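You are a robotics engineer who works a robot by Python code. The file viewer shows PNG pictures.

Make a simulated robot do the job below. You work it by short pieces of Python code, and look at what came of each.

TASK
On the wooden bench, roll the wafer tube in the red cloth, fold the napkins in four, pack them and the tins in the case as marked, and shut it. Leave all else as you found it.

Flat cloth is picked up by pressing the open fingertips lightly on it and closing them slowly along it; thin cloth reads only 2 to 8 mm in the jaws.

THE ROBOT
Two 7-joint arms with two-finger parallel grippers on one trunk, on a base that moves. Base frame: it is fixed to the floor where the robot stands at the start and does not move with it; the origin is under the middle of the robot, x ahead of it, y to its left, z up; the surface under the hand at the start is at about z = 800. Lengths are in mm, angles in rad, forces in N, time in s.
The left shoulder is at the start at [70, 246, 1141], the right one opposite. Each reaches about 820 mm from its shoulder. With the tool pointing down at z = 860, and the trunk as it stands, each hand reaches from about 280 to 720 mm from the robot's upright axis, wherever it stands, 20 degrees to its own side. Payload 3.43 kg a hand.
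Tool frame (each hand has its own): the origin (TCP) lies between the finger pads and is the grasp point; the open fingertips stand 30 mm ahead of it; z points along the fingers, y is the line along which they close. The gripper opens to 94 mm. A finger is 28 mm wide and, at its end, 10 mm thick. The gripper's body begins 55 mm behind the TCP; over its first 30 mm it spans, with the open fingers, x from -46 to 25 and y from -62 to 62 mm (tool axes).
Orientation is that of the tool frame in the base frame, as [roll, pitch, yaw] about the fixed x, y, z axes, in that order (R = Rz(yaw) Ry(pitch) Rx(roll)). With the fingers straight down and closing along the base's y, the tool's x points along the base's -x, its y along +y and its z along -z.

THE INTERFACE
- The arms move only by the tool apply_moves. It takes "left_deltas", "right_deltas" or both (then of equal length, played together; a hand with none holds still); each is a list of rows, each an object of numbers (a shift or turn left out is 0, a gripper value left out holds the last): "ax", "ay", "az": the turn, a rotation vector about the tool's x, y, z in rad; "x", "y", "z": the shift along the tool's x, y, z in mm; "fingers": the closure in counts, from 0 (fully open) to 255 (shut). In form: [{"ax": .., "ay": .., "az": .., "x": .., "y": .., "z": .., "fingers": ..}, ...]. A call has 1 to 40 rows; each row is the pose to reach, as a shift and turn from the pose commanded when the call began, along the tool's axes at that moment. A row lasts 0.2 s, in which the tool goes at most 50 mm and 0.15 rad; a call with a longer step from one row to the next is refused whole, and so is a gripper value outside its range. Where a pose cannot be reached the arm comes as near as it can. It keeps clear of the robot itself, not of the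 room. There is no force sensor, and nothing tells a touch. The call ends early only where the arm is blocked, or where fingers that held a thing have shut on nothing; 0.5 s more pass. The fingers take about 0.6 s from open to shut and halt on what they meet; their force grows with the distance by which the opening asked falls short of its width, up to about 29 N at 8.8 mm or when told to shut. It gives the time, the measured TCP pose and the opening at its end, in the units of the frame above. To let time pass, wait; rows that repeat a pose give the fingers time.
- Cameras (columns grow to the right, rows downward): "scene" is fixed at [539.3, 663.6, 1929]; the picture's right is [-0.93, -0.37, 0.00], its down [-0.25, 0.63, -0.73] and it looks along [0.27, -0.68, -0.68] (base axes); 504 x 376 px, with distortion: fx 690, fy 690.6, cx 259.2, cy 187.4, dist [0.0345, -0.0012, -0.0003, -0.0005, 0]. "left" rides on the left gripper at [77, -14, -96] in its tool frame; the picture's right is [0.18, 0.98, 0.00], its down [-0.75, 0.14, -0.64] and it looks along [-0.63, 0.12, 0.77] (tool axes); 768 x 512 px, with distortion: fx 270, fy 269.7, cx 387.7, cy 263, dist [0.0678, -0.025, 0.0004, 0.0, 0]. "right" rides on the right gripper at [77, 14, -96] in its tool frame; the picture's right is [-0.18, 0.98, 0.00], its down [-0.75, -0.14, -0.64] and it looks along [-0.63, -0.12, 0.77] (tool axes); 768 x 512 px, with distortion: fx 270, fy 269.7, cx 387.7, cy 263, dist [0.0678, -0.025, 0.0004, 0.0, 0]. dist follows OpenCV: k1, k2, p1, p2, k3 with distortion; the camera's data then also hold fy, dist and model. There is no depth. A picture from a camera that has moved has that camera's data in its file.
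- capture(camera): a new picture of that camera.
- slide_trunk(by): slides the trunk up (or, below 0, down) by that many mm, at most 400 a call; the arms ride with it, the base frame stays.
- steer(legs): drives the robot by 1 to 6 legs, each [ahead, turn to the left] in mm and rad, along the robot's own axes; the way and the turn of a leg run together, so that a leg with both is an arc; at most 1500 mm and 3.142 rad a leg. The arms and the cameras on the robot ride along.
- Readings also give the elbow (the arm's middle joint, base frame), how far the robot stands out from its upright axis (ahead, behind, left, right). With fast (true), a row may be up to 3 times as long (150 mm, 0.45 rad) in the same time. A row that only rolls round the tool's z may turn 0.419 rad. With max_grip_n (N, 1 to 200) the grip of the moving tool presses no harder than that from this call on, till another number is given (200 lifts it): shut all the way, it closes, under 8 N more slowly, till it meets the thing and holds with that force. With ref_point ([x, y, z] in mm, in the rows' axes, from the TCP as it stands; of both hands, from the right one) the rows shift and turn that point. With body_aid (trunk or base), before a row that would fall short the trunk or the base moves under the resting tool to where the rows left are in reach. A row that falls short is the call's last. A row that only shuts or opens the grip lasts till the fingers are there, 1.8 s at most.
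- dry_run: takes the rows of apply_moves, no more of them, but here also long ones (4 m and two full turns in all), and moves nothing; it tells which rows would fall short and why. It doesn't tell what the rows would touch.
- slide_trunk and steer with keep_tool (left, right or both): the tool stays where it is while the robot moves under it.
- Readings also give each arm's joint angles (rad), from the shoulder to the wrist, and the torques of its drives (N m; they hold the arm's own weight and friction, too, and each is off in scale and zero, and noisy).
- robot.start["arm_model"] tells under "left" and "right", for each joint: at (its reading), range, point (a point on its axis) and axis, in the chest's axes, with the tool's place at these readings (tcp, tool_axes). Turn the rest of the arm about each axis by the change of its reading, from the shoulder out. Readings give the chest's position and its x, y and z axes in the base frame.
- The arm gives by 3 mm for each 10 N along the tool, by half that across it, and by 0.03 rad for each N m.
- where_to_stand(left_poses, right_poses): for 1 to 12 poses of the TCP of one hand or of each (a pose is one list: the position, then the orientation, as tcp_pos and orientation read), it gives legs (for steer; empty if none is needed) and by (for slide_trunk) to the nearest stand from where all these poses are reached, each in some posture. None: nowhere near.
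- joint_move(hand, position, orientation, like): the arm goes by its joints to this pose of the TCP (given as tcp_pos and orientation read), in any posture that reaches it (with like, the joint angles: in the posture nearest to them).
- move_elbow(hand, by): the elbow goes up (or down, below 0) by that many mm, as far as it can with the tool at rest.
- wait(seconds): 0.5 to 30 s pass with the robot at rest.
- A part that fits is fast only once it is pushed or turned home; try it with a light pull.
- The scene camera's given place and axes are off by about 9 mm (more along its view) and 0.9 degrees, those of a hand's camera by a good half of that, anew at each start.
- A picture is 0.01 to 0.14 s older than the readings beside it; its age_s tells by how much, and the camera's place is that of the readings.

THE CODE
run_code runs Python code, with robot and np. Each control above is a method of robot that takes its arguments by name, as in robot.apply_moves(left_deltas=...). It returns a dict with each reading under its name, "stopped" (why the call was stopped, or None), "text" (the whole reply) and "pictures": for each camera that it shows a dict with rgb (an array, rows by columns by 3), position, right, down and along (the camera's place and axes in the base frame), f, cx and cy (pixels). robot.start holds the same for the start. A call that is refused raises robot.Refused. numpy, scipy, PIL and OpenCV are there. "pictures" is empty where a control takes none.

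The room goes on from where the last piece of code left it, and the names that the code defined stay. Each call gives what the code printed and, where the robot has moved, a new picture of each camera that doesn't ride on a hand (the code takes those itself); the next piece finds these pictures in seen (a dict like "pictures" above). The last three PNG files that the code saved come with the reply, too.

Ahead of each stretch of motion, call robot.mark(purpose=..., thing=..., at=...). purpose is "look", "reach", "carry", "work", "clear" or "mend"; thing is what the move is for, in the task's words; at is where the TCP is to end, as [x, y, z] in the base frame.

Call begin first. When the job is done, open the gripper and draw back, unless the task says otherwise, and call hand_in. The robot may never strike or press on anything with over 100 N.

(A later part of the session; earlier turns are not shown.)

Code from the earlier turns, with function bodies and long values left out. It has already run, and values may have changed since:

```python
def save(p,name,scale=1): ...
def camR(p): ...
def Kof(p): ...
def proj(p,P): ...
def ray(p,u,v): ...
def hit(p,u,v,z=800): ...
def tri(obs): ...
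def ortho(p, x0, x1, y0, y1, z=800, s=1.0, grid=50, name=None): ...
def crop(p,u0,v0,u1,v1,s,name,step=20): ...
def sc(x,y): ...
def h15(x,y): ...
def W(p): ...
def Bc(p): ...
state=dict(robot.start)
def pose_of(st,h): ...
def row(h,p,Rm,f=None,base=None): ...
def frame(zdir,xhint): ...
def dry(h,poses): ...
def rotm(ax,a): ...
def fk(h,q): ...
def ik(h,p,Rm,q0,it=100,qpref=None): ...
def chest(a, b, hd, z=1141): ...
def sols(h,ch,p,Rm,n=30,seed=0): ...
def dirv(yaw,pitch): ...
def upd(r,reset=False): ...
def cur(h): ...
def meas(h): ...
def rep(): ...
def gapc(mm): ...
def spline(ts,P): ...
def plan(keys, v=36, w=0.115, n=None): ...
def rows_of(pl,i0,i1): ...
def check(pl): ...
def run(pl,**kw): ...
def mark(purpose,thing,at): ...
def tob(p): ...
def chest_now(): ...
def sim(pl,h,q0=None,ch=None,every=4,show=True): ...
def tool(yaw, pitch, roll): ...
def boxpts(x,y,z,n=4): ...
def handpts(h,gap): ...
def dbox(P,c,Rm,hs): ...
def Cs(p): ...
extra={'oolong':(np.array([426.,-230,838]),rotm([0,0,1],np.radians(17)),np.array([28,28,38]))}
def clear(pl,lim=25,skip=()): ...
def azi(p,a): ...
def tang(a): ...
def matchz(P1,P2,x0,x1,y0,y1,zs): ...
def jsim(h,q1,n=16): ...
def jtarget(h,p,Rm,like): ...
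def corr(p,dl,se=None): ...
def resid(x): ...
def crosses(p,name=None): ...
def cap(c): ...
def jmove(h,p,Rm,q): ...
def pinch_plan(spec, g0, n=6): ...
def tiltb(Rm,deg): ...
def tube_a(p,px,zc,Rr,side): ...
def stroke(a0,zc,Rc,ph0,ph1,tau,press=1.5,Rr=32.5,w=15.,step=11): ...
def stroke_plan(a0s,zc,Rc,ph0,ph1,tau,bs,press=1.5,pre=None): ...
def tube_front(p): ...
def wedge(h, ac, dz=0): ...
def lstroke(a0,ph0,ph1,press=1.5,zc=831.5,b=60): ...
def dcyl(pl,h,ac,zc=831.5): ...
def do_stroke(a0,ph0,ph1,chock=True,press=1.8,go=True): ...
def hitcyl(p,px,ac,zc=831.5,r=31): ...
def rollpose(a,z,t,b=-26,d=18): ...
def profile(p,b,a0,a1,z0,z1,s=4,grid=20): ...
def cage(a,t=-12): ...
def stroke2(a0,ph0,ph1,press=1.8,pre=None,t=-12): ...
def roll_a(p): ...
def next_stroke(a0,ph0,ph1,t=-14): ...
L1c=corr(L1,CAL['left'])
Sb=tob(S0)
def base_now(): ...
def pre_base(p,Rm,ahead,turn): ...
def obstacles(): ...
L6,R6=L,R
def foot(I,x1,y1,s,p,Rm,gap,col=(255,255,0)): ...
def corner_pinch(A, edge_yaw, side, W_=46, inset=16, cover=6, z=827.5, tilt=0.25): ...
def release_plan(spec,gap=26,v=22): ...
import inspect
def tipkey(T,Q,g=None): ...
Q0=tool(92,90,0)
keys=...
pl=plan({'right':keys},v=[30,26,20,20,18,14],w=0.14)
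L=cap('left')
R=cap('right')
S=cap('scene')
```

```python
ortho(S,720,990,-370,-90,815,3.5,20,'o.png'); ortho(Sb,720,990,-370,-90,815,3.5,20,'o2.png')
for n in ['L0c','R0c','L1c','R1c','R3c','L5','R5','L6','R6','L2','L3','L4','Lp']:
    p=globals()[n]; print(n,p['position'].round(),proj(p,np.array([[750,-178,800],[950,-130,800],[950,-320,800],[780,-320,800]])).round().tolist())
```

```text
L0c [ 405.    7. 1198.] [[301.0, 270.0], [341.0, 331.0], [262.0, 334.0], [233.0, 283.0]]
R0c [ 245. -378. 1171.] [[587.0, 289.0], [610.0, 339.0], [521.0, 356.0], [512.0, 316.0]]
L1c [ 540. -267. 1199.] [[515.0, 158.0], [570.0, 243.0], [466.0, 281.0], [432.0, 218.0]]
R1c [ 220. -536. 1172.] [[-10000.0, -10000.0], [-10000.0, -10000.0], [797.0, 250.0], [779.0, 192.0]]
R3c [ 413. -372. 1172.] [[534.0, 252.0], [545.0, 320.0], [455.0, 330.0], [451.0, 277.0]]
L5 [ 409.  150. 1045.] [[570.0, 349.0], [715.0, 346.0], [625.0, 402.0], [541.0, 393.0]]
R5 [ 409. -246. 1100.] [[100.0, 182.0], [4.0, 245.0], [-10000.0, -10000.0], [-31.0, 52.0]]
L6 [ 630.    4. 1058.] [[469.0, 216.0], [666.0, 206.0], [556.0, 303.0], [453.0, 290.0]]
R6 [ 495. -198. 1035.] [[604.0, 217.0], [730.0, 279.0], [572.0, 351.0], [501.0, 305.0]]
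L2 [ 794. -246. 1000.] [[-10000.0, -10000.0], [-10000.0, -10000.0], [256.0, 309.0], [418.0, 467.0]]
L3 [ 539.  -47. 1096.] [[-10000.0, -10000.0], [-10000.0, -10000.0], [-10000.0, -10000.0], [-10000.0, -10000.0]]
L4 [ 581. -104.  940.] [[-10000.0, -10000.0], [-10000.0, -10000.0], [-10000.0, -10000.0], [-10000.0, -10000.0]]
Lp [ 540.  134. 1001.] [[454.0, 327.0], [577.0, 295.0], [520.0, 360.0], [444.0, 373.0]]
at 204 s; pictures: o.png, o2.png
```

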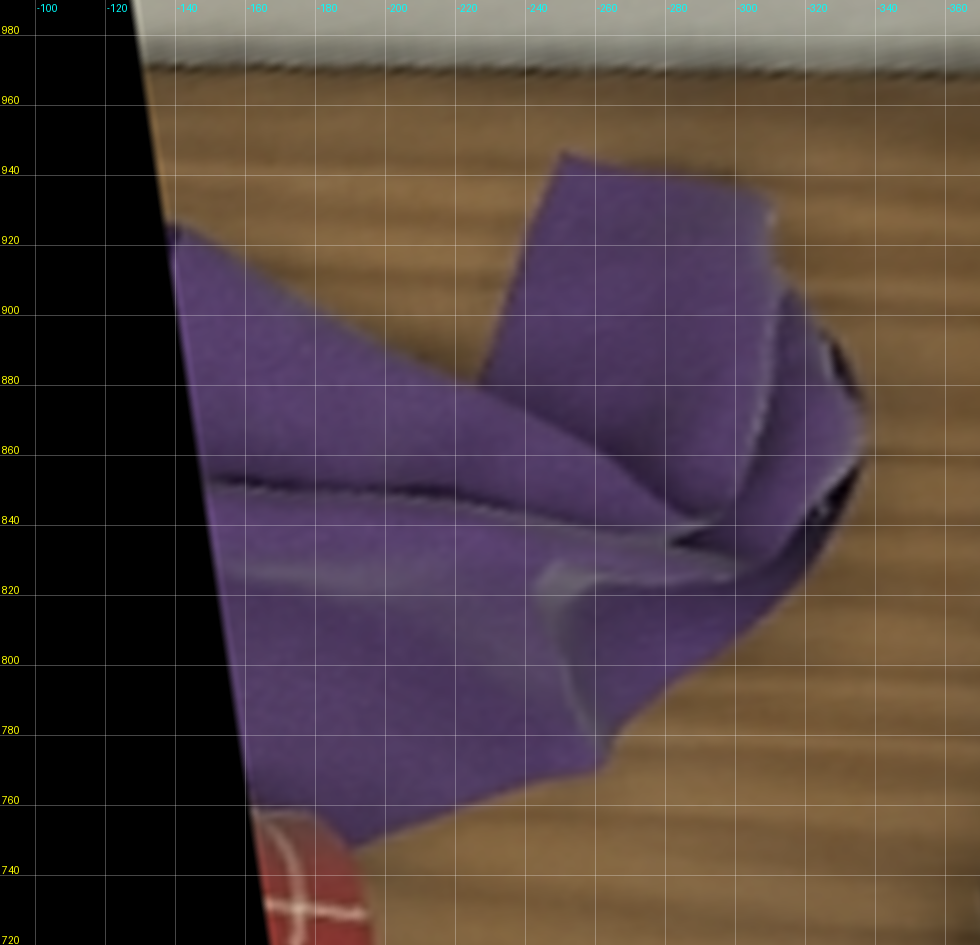

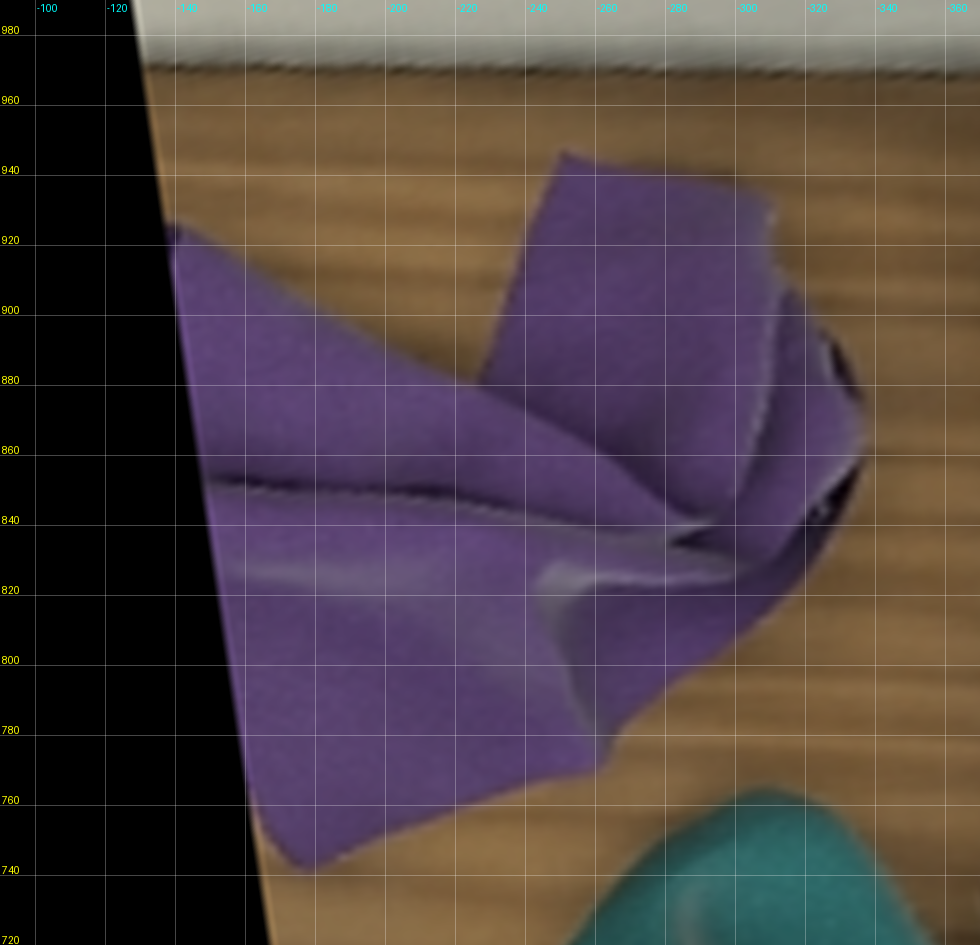

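```python
crop(L1c,410,130,610,310,5,'c1.png',20); crop(L6,440,170,680,330,4.5,'c2.png',20); crop(R6,490,190,760,370,4,'c3.png',20)
```

```text
at 204 s; pictures: c1.png, c2.png, c3.png
```

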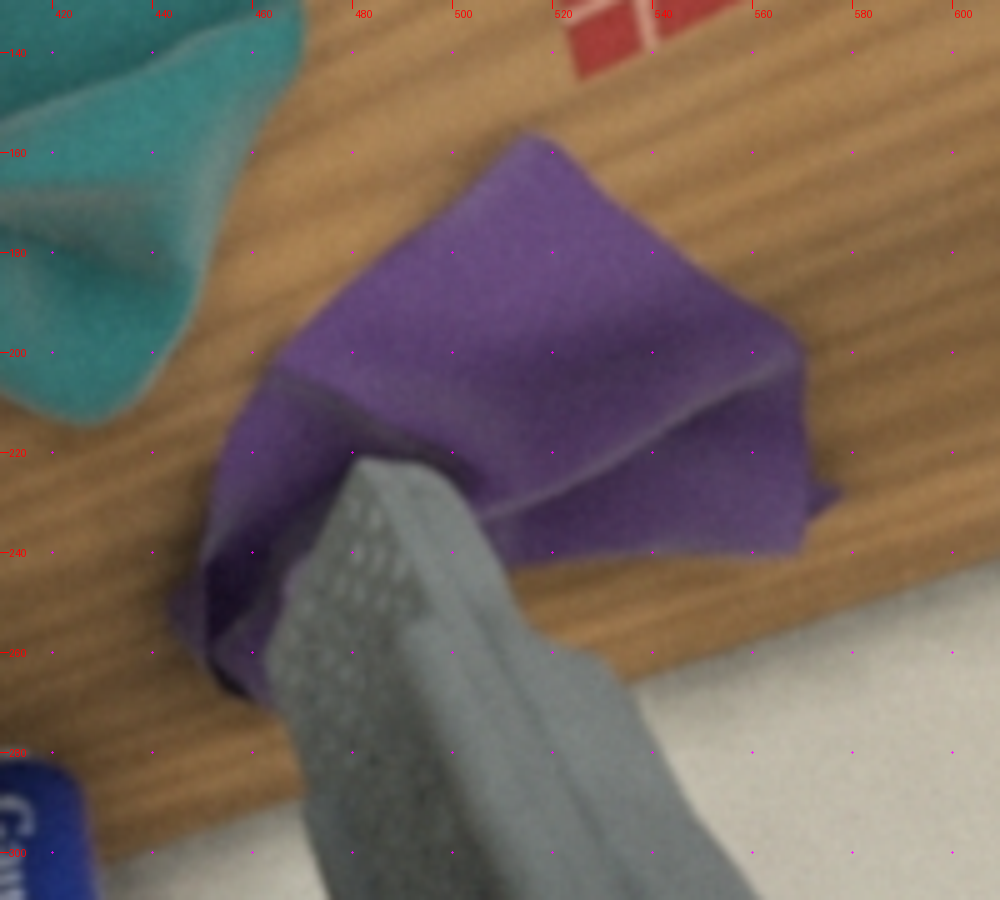

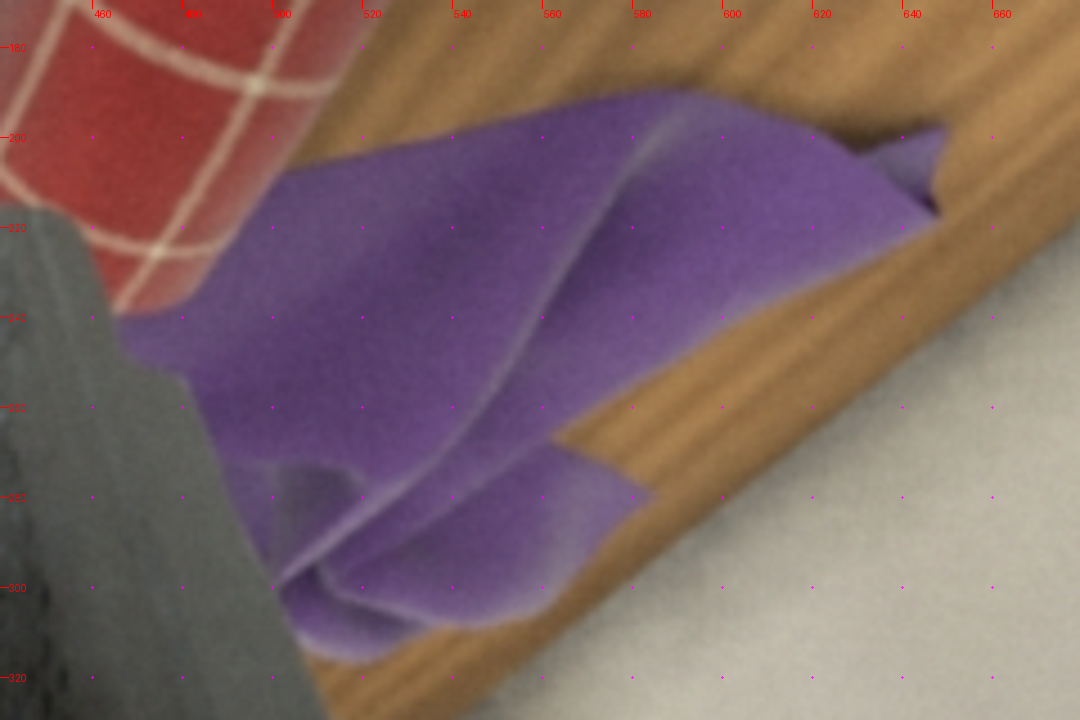

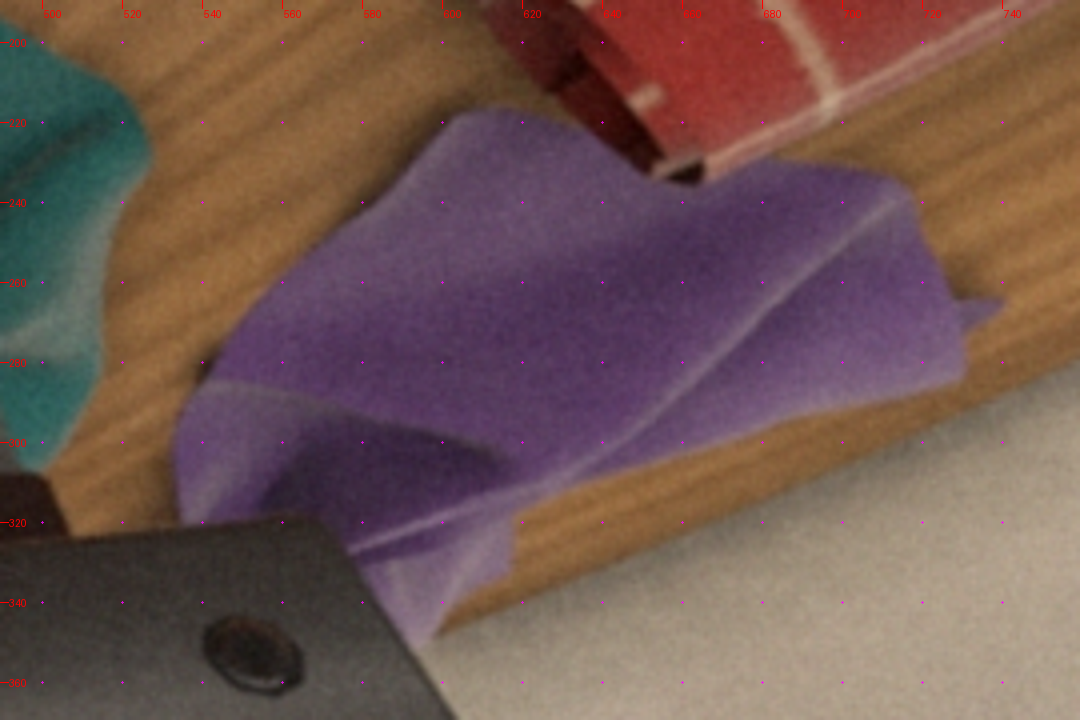

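```python
for uv in [(117,215),(97,259),(108,298),(125,258)]:
    d=ray(S,*uv); print(uv,(S['position']+d*(972-S['position'][0])/d[0]).round())
print(tri([(L6,585,279.5),(S,181,321.5)]), tri([(L6,650,198),(R6,741,264.5),(L1c,578,228)]), tri([(L6,648,217),(R6,730,284),(L1c,570,240)]), tri([(R6,607,217),(L1c,516,156)]))
print(hit(L6,585,279.5,802),hit(S,181,321.5,802))
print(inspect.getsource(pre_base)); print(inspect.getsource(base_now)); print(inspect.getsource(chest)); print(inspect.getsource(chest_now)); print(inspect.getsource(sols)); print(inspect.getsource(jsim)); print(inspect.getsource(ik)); print(extra)
print(last['text'])
```

```text
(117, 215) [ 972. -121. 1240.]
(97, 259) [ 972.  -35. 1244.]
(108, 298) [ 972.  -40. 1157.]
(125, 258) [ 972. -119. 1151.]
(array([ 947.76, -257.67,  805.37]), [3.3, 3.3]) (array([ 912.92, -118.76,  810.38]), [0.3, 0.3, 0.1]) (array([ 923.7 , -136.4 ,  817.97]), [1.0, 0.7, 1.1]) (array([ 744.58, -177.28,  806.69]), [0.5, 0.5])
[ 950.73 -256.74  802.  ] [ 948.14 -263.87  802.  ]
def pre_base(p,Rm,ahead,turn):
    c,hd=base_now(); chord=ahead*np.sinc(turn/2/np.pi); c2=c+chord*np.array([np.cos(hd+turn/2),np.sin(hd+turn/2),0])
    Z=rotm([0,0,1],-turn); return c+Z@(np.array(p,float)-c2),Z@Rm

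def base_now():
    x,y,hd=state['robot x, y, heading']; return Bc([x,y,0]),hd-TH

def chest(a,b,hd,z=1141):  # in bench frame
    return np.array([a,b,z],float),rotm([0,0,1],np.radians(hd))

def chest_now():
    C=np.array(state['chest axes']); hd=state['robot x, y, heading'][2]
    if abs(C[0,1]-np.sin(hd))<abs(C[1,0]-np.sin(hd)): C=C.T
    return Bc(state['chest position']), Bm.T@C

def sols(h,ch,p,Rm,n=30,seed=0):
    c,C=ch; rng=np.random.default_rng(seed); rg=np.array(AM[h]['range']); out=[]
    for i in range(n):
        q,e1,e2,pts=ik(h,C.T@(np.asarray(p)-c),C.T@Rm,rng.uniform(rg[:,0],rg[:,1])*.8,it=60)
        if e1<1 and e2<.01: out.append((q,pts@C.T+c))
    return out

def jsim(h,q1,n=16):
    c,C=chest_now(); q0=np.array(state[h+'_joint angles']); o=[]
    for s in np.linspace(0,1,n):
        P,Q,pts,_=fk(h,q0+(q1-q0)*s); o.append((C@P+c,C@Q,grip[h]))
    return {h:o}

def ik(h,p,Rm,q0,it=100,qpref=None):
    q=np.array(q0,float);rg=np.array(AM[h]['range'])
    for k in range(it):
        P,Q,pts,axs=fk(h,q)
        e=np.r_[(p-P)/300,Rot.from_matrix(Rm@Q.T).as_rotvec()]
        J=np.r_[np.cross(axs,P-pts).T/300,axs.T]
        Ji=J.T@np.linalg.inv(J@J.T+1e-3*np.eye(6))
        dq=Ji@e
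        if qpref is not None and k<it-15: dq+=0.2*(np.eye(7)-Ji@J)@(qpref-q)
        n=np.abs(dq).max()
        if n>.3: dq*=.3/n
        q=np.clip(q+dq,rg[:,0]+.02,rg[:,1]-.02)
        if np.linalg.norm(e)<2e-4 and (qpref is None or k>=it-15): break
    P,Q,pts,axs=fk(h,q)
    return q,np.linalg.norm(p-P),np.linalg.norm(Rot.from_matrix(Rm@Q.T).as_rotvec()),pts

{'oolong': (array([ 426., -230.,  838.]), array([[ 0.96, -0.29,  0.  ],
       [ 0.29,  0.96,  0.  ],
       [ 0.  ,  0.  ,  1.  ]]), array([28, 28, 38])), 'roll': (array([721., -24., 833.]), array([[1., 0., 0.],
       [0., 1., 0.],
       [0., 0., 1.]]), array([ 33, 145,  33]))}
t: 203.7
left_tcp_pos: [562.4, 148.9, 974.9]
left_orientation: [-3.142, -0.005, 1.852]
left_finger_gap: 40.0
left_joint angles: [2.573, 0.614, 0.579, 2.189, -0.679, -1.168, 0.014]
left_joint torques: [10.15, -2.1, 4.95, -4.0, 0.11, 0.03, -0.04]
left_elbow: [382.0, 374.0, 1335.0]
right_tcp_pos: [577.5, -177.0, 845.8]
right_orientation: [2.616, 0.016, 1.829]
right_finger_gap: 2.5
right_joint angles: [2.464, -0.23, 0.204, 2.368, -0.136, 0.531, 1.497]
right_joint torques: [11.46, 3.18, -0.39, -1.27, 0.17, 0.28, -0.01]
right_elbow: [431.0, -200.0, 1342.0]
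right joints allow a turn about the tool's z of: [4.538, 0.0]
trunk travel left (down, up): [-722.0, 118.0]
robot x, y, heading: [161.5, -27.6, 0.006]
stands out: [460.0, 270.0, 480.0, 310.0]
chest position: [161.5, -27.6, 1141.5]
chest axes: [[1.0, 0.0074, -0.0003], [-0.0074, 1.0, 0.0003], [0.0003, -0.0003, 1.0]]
at 204 s; pictures: none, as the robot has not moved
```

```python
ch=chest(200,-69,0)
Qp=tiltb(tool(177,90,0),-15)
pp=np.array([920,-279,803])-30*Qp[:,2]
q,e1,e2,pts=ik('right',ch[1].T@(pp-ch[0]),ch[1].T@Qp,[2.3,-0.1,0.5,1.5,-0.5,-0.7,0.85]); print(q.round(2),e1,e2,np.linalg.norm(pts[5]-pts[0]), (pts@ch[1].T+ch[0]).round())
p1,Q1=pre_base([715,-215,985],tiltb(tool(165,90,0),-12),50,0.222); print(p1.round(),Q1.round(2))
p0,Qc=cur('right')
pl=release_plan({'right':[(p0-35*Qc[:,2]+[-4,0,6],None,None),(p0+[15,0,105],tiltb(tool(112,90,0),-20),None),(p1,Q1,None)]},gap=24,v=26)
c=clear(pl,30); check(pl); sim(pl,'right')
```

```text
[ 1.69  0.11  0.46  0.69 -0.36 -0.97  0.58] 0.00029196279233890233 6.836899153438863e-07 607.32583242266 [[ 270. -246. 1141.]
 [ 270. -315. 1141.]
 [ 356. -325. 1151.]
 [ 560. -334. 1150.]
 [ 667. -324. 1122.]
 [ 863. -279. 1016.]
 [ 877. -279.  962.]]
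[ 621. -319.  985.] [[-0.86  0.46  0.2 ]
 [ 0.46  0.89 -0.05]
 [-0.2   0.05 -0.98]]
clear {('right', 'fing', 'bench'): (8.8, 1), ('right', 'body', 'oolong'): (19.9, 2)}
13 rows: every row is in reach
0 [ 523. -302.  846.] [ 2.47 -0.23  0.21  2.37 -0.13  0.53  1.5 ] [ 375. -291. 1342.] 0.0 0.0
4 [ 508. -302.  907.] [ 2.74 -0.16  0.25  2.47 -0.13  0.25  1.51] [ 310. -297. 1393.] 0.0 0.0
8 [ 569. -306.  968.] [ 2.78  0.    0.28  2.16 -0.23 -0.4   1.37] [ 294. -340. 1402.] 0.0 0.0
12 [ 621. -319.  985.] [ 2.62  0.1   0.35  1.88 -0.33 -0.75  1.09] [ 326. -375. 1378.] 0.0 0.0
at 204 s; pictures: scene
```

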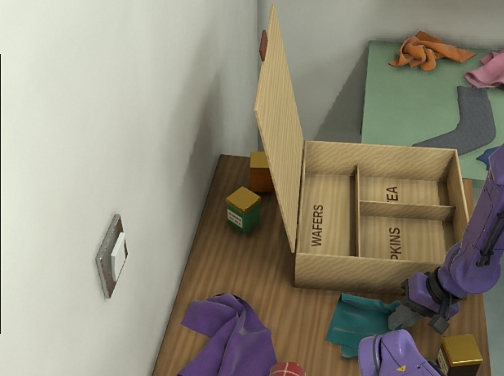

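```python
mark('clear','teal napkin',p1); ok=run(pl)
Rt=cap('right'); save(Rt,'Rt.png',1.5)
if ok:
    mark('reach','purple napkin',[715,-215,985])
    r=robot.steer(legs=[[50,0.222]]); upd(r,True); rep()
L=cap('left'); R=cap('right'); S=cap('scene')
save(R,'R.png',1.5); save(L,'L.png',1.5)
```

```text
left p [600.5 106.  975.5] cmd [600.5 106.  975.5] z [-0.  0. -1.] x [-0.27  0.96  0.  ] gap 40.0 q [ 2.57  0.62  0.58  2.19 -0.68 -1.17  0.01] elb [ 422.  333. 1336.]
right p [ 713.8 -216.2  984.9] cmd [ 713.8 -216.2  984.9] z [ 0.21  0.   -0.98] x [-0.94  0.26 -0.2 ] gap 23.5 q [ 2.63  0.08  0.33  1.88 -0.28 -0.73  1.04] elb [ 438. -327. 1380.]
t 208.5 base [196. -68.] 0.1 chest [ 199.  -69. 1142.] stopped None
at 208 s; pictures: scene, Rt.png, R.png, L.png
```

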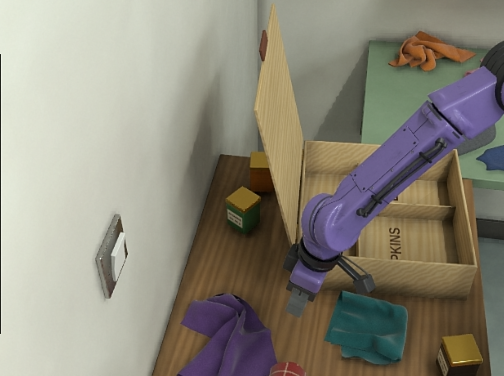

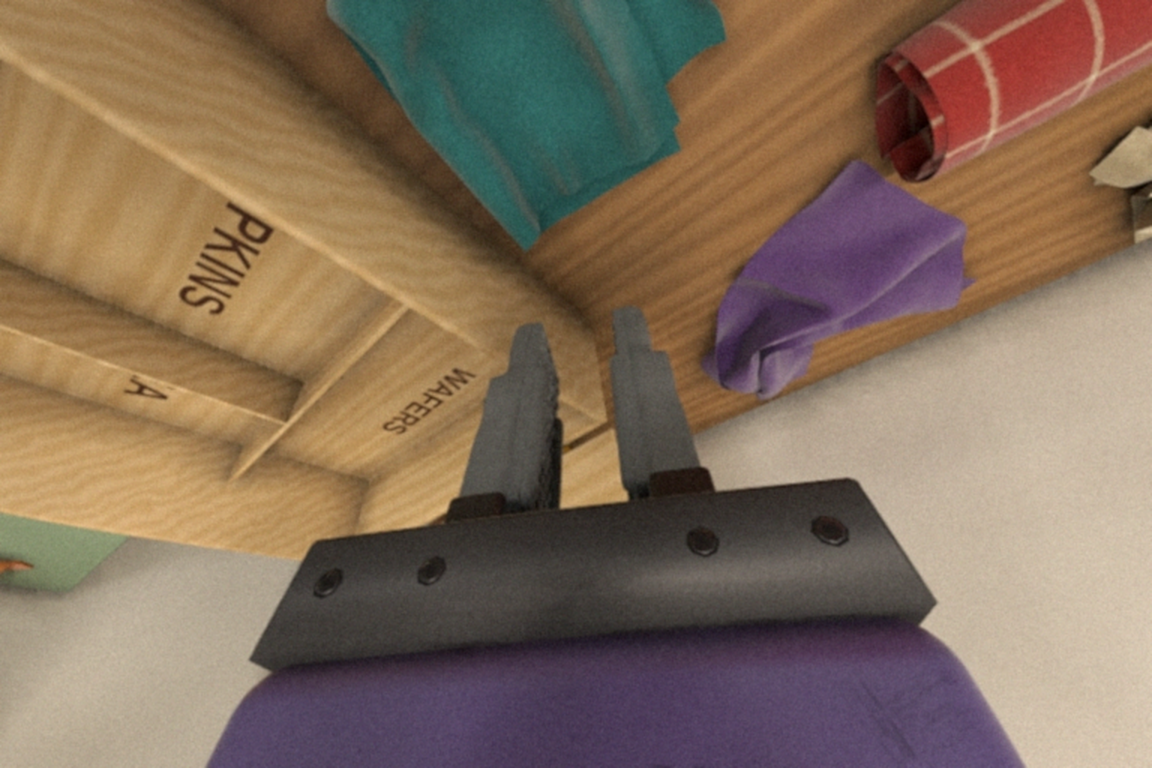

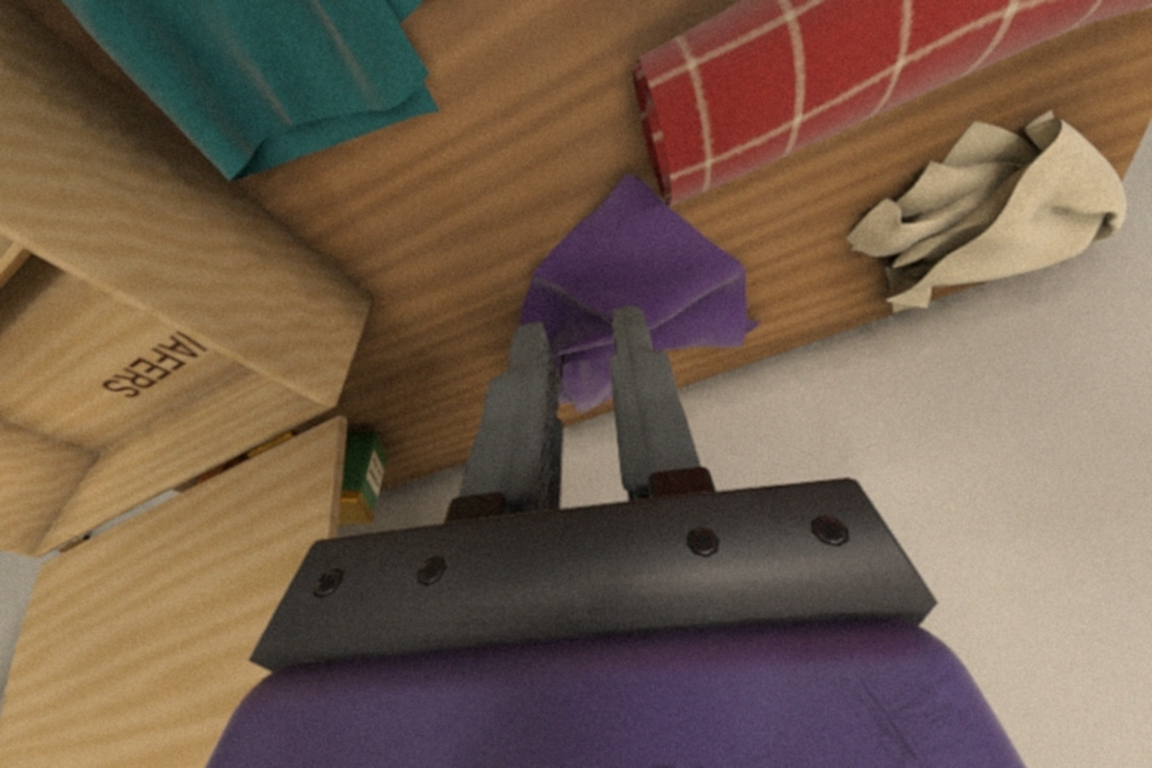

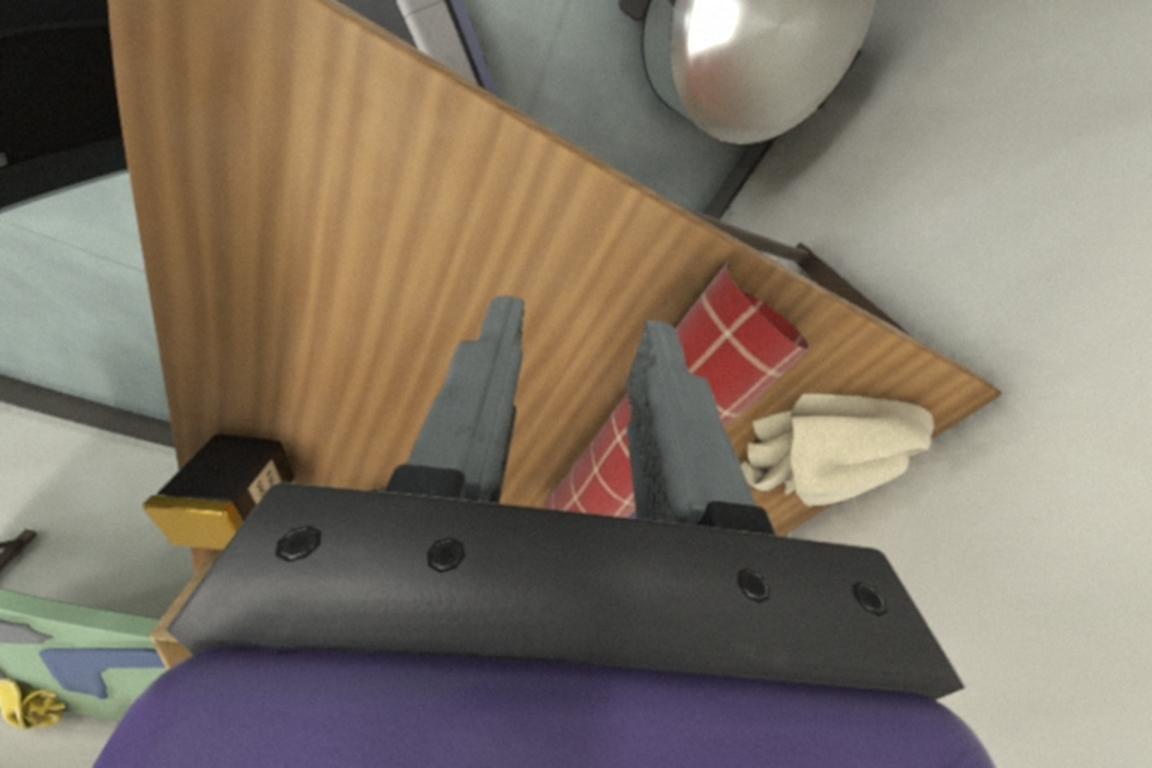

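```python
R7,L7,Rt7=R,L,Rt
ortho(S,480,700,-400,-170,810,4,20,'o2.png'); ortho(R,720,1000,-370,140,803,2.2,20,'o.png'); crop(R,550,60,768,220,5,'c1.png',20)
```

```text
at 208 s; pictures: o2.png, o.png, c1.png
```

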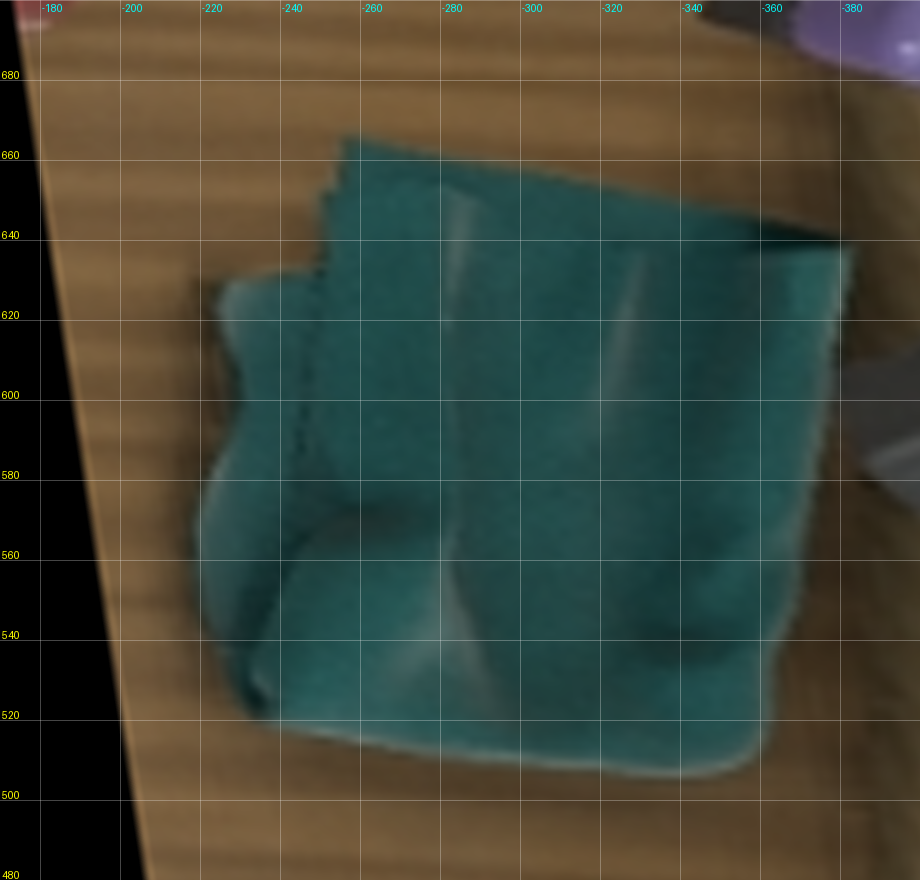

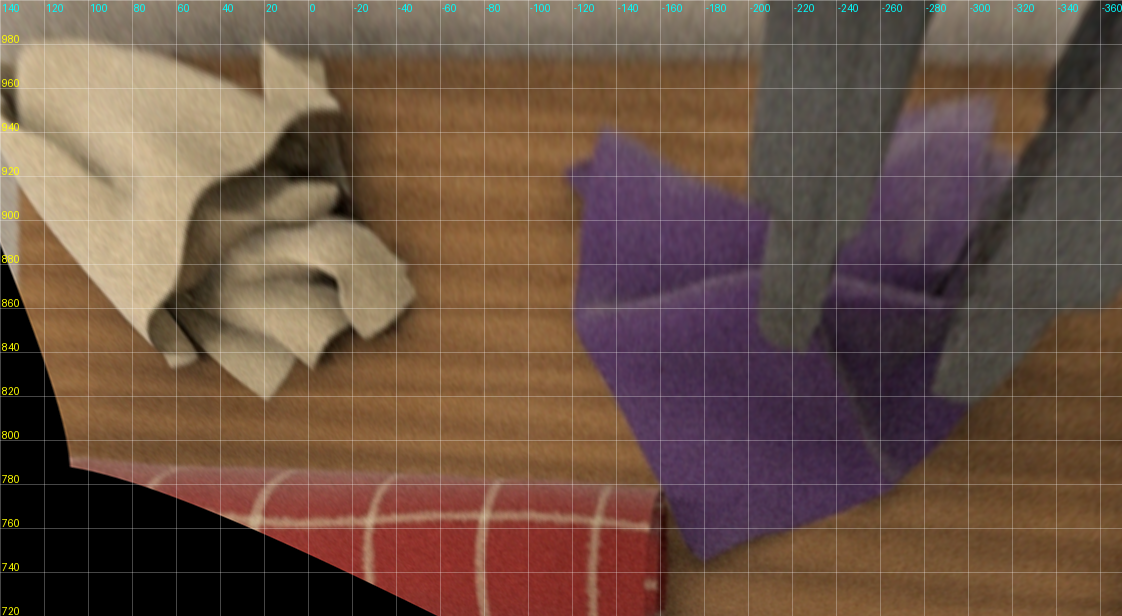

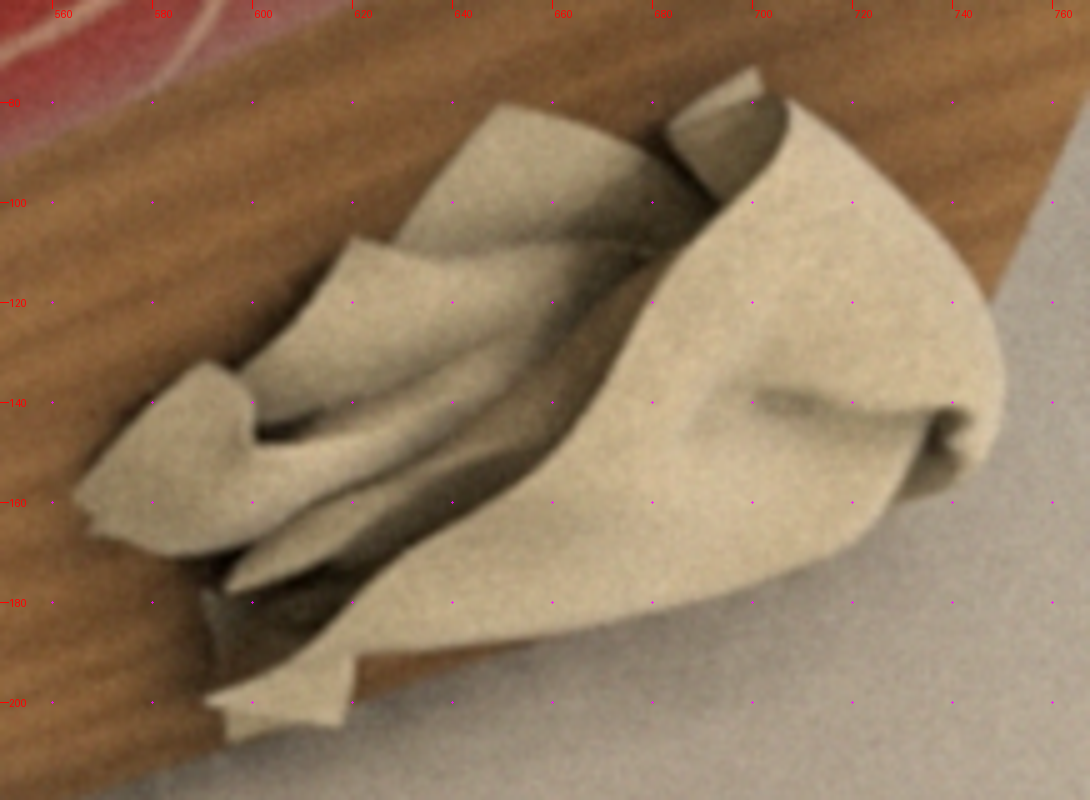

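```python
def armclear(pl,h,q0=None,ch=None,names=('lid','wall','caseL','caseF','caseR')):
    c,C=ch or chest_now(); q=np.array(state[h+'_joint angles'] if q0 is None else q0); O=obstacles(); res={}
    for i,(p,Rm,f) in enumerate(pl[h]):
        q,e1,e2,pts=ik(h,C.T@(p-c),C.T@Rm,q,it=30); P=pts@C.T+c
        seg=np.concatenate([np.linspace(P[k],P[k+1],8) for k in (2,3,4)])
        for k in names:
            if k not in O: continue
            d=dbox(seg,*O[k]).min()-52
            if d<res.get(k,(80,0))[0]: res[k]=(round(float(d)),i)
    print('arm',h,res,'q end',q.round(2)); return res
extra['switch']=(np.array([965,-78,1197.]),np.eye(3),np.array([10,48,50]))
Qp=tiltb(tool(180,90,0),-16)
pl=plan({'right':[tipkey([835,-250,915],tiltb(tool(175,90,0),-15),44),tipkey([900,-272,865],Qp,48)]},v=[34,24])
clear(pl,45); check(pl); armclear(pl,'right'); sim(pl,'right')
```

```text
clear {}
8 rows: every row is in reach
arm right {'lid': (36, 7)} q end [ 1.96  0.14  0.39  1.01 -0.36 -0.9   0.6 ]
0 [ 734. -222.  978.] [ 2.57  0.09  0.32  1.81 -0.31 -0.73  0.99] [ 450. -331. 1370.] 0.0 0.0
4 [ 848. -257.  930.] [ 2.18  0.14  0.34  1.3  -0.37 -0.83  0.73] [ 522. -346. 1283.] 0.0 0.0
7 [ 892. -272.  894.] [ 1.96  0.14  0.39  1.01 -0.36 -0.9   0.6 ] [ 547. -345. 1225.] 0.0 0.0
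at 208 s; pictures: scene
```

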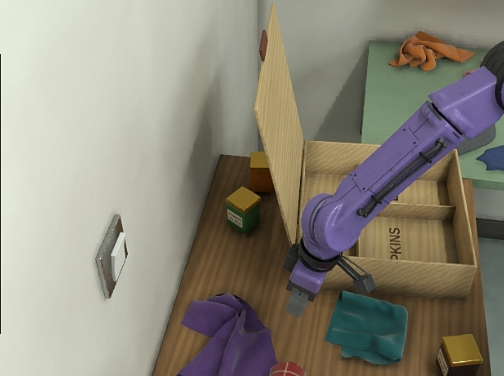

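```python
mark('reach','purple napkin',pl['right'][-1][0]); run(pl); rep()
R=cap('right'); S=cap('scene'); R8=R
save(R,'R.png',1.5); I=ortho(R,840,1000,-350,-180,803,5,10,'o.png')
```

```text
left p [601.4 107.  975. ] cmd [600.5 106.  975.5] z [-0.  0. -1.] x [-0.27  0.96  0.  ] gap 40.0 q [ 2.57  0.62  0.58  2.19 -0.68 -1.17  0.01] elb [ 422.  333. 1336.]
right p [ 892.5 -271.1  893.3] cmd [ 891.7 -272.   893.8] z [ 0.27  0.   -0.96] x [-0.96  0.   -0.27] gap 47.7 q [ 1.96  0.13  0.36  1.01 -0.33 -0.89  0.58] elb [ 547. -341. 1226.]
t 210.5 base [196. -68.] 0.1 chest [ 200.  -68. 1142.] stopped None
at 210 s; pictures: scene, R.png, o.png
```

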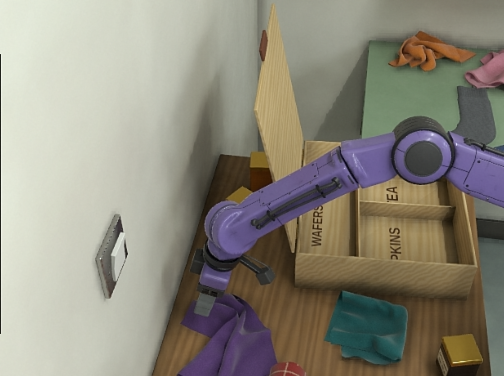

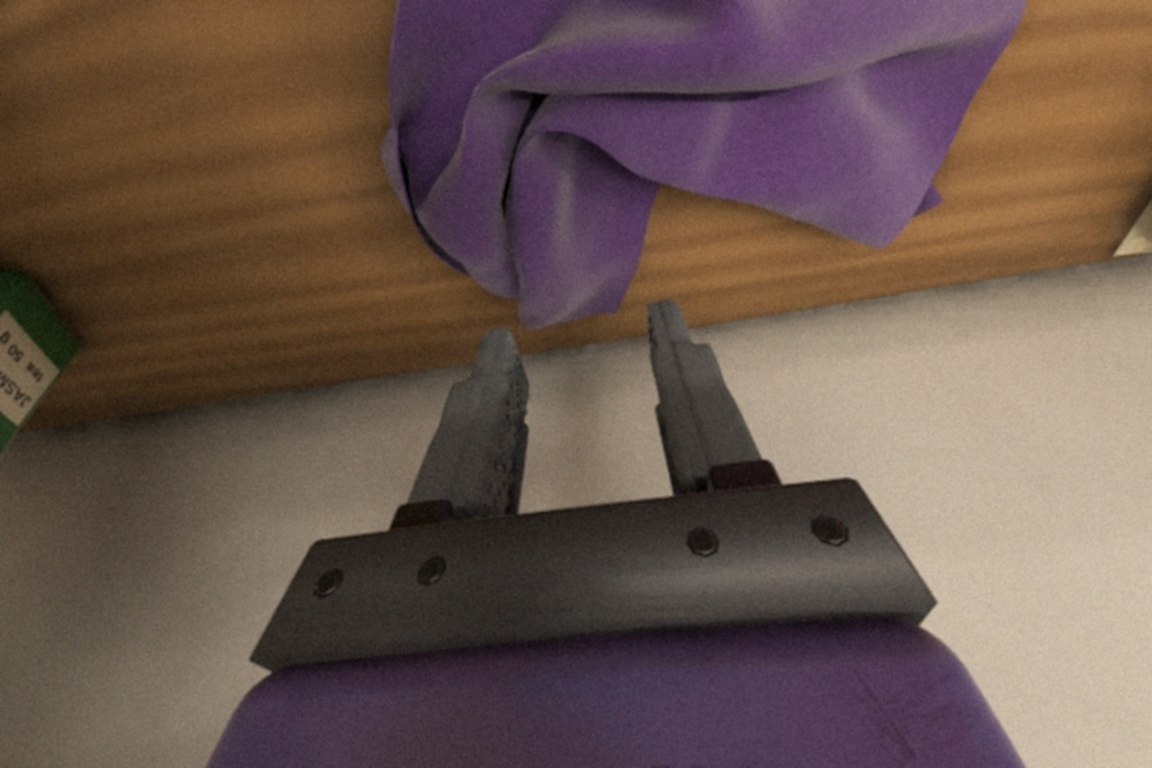

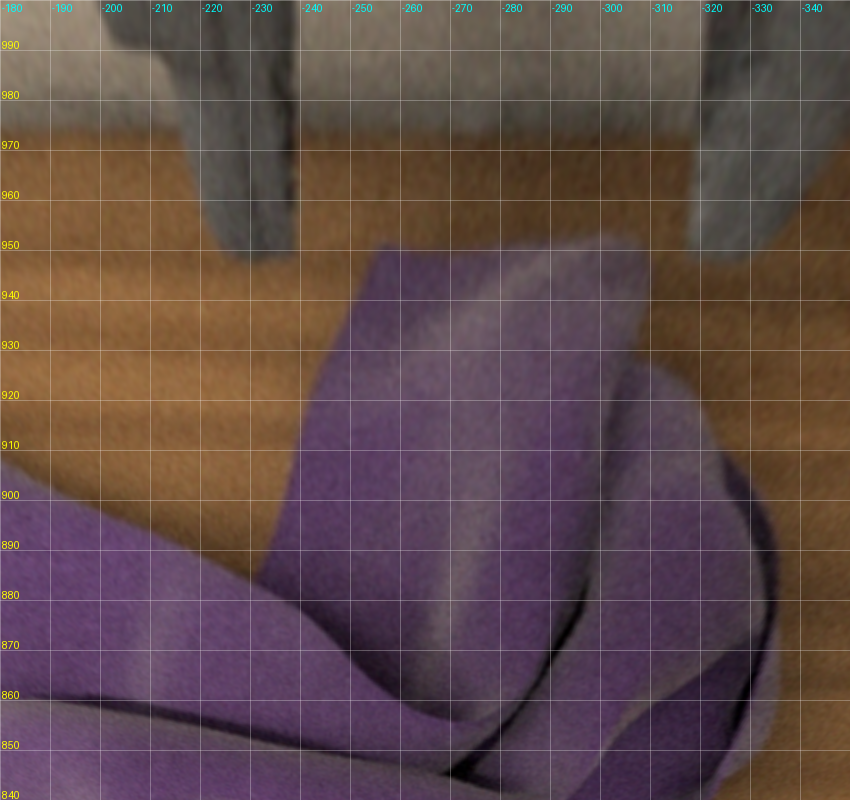

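```python
Qp=tool(-5,74,180); print(Qp.round(2))
Tp=np.array([923,-271.5,800.8])
k1=tipkey(Tp+[-3,0,22],Qp,38); k2=tipkey(Tp,Qp,38)
I=ortho(R,840,1000,-350,-180,803,5,10); foot(I,1000,-180,5,k2[0],Qp,38); I.save('o.png')
pl=plan({'right':[k1,k2]},v=[22,9])
clear(pl,45); ok=check(pl); armclear(pl,'right')
```

```text
[[-0.96  0.09  0.27]
 [ 0.08  1.   -0.02]
 [-0.28 -0.   -0.96]]
clear {('right', 'fing', 'bench'): (-3.1, 5), ('right', 'body', 'wall'): (25.9, 5), ('right', 'fing', 'wall'): (36.1, 5)}
6 rows: every row is in reach
arm right {'lid': (37, 0), 'wall': (60, 5)} q end [ 1.7   0.05  0.36  0.69 -0.29 -0.93  0.61]
at 210 s; pictures: scene, o.png
```

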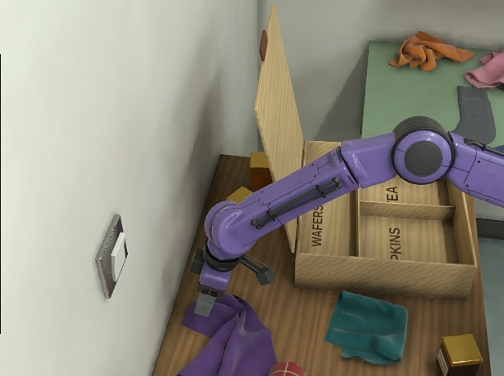

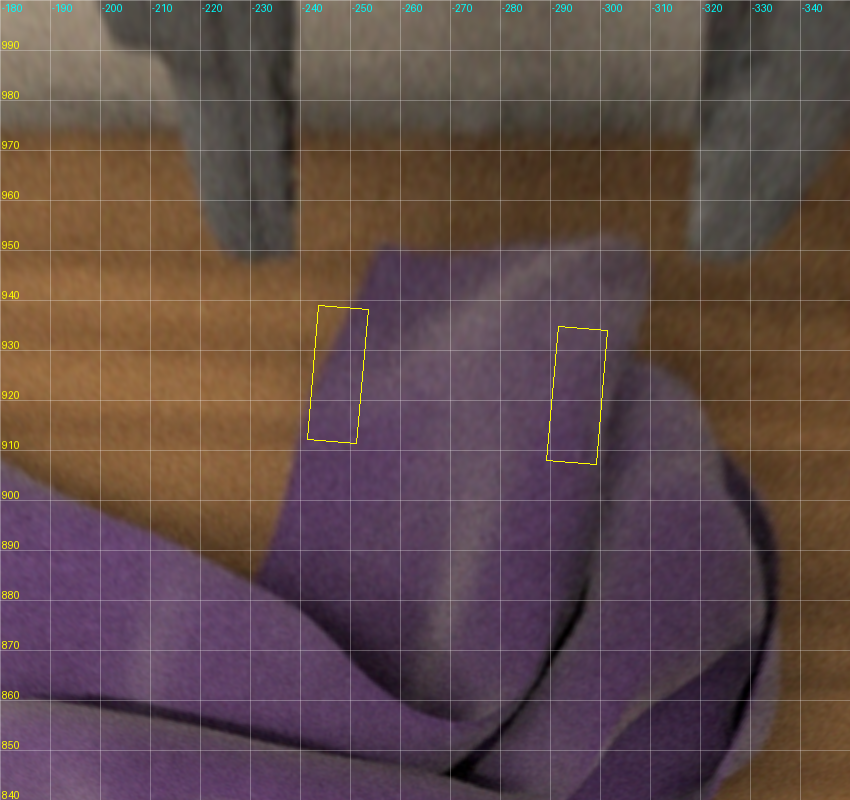

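```python
Tp=np.array([922,-273.5,800.6])
pl=plan({'right':[tipkey(Tp+[-3,0,22],Qp,36),tipkey(Tp,Qp,36)]},v=[22,9])
mark('reach','purple napkin',pl['right'][-1][0]); run(pl); rep()
R=cap('right'); crop(R,260,120,520,300,4,'c1.png',20)
```

```text
left p [600.1 107.2 975.3] cmd [600.5 106.  975.5] z [ 0.    0.01 -1.  ] x [-0.27  0.96  0.  ] gap 40.0 q [ 2.57  0.62  0.58  2.19 -0.68 -1.16  0.01] elb [ 422.  333. 1336.]
right p [ 914.  -271.8  834.4] cmd [ 913.8 -272.8  829.4] z [ 0.27 -0.03 -0.96] x [-0.96  0.08 -0.28] gap 35.8 q [ 1.71  0.05  0.35  0.69 -0.28 -0.94  0.61] elb [ 562. -319. 1154.]
t 212.2 base [196. -68.] 0.1 chest [ 199.  -68. 1142.] stopped None
at 212 s; pictures: scene, c1.png
```

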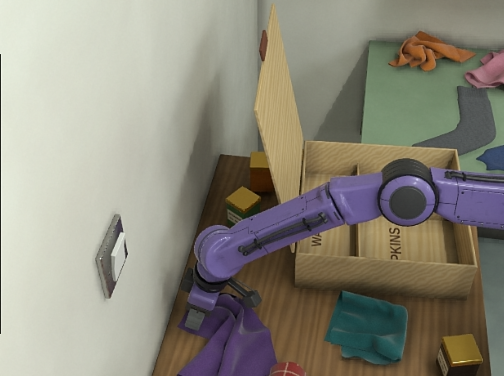

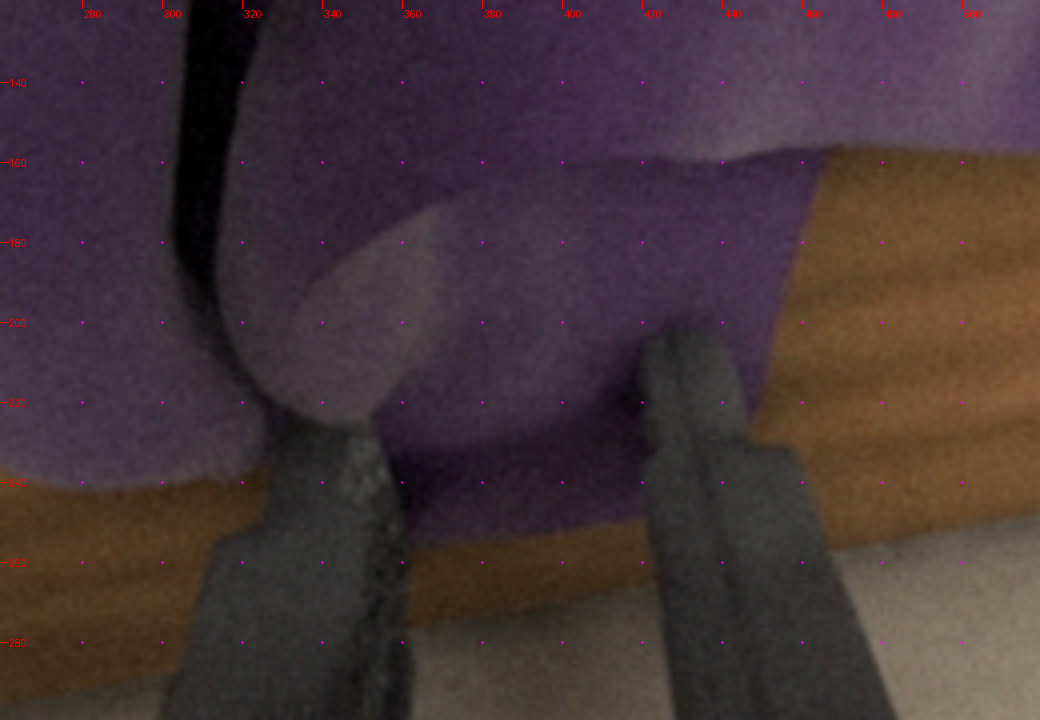

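```python
sh=-Qp[:,1]*13+np.array([0,0,1.0])
pl=pinch_plan({'right':sh},36,n=5)
mark('reach','purple napkin',pl['right'][-1][0]); run(pl,max_grip_n=25); rep()
R=cap('right'); crop(R,260,120,520,300,4,'c1.png',20)
```

```text
left p [600.  107.4 975.4] cmd [600.5 106.  975.5] z [-0.  0. -1.] x [-0.27  0.96  0.  ] gap 40.0 q [ 2.57  0.62  0.58  2.19 -0.68 -1.17  0.01] elb [ 422.  333. 1336.]
right p [ 913.5 -283.2  834.9] cmd [ 912.6 -285.7  830.4] z [ 0.28 -0.02 -0.96] x [-0.96  0.09 -0.28] gap 1.8 q [ 1.72  0.08  0.35  0.72 -0.28 -0.91  0.59] elb [ 561. -327. 1159.]
t 213.9 base [196. -68.] 0.1 chest [ 199.  -68. 1142.] stopped None
at 214 s; pictures: scene, c1.png
```

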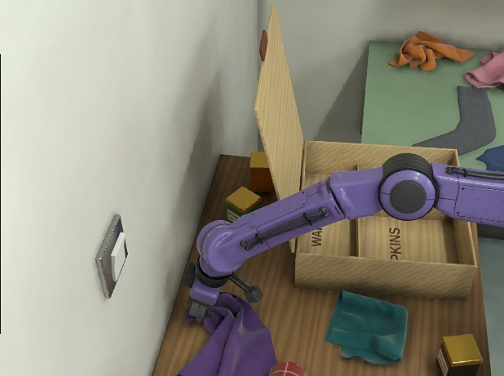

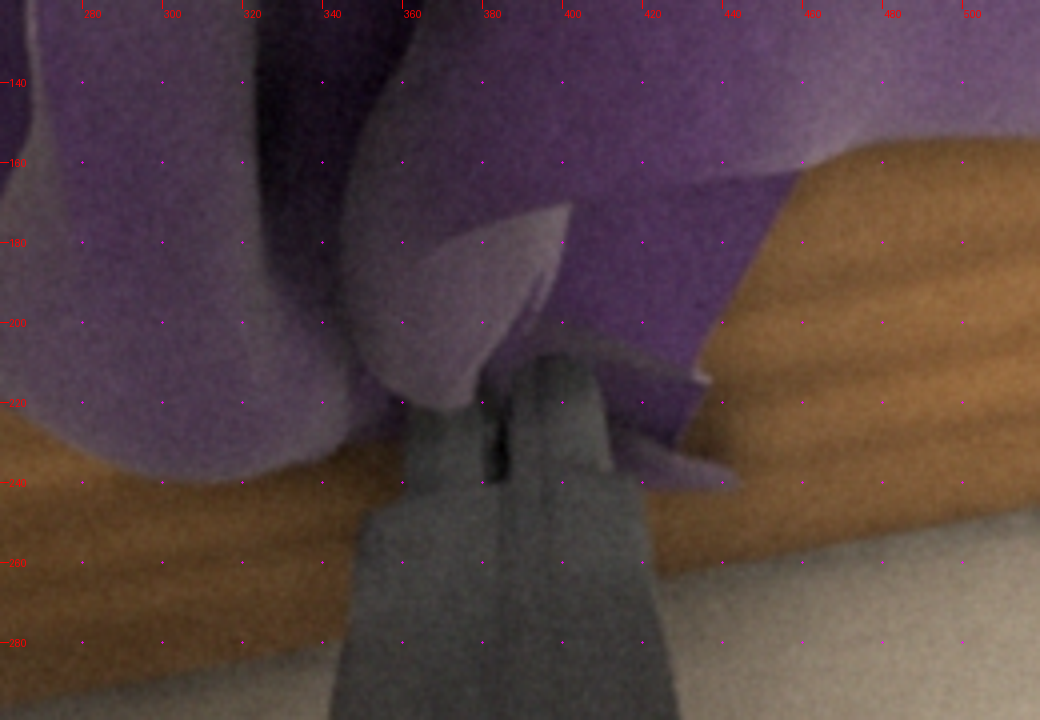

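```python
pl=plan({'right':[tipkey([915,-283,850],Qp),tipkey([870,-272,990],tool(-3,70,180))]},v=[16,30])
clear(pl,45); ok=check(pl); armclear(pl,'right')
if ok:
    mark('carry','purple napkin',pl['right'][-1][0]); run(pl); rep()
R=cap('right'); save(R,'R.png',1.5)
```

```text
clear {('right', 'fing', 'wall'): (40.6, 0), ('right', 'fing', 'bench'): (4.9, 0), ('right', 'body', 'wall'): (28.8, 0)}
9 rows: every row is in reach
arm right {'lid': (28, 0), 'wall': (63, 0)} q end [ 2.34  0.16  0.32  1.32 -0.31 -0.91  0.69]
left p [601.1 107.1 975.1] cmd [600.5 106.  975.5] z [-0.  0. -1.] x [-0.27  0.96  0.  ] gap 40.0 q [ 2.57  0.62  0.58  2.19 -0.68 -1.17  0.01] elb [ 422.  333. 1335.]
right p [ 860.  -270.4 1018.1] cmd [ 859.8 -271.5 1018.2] z [ 0.34 -0.02 -0.94] x [-0.94  0.05 -0.34] gap 1.7 q [ 2.34  0.18  0.35  1.32 -0.35 -0.93  0.73] elb [ 496. -356. 1321.]
t 216.1 base [196. -68.] 0.1 chest [ 200.  -68. 1141.] stopped None
at 216 s; pictures: scene, R.png
```

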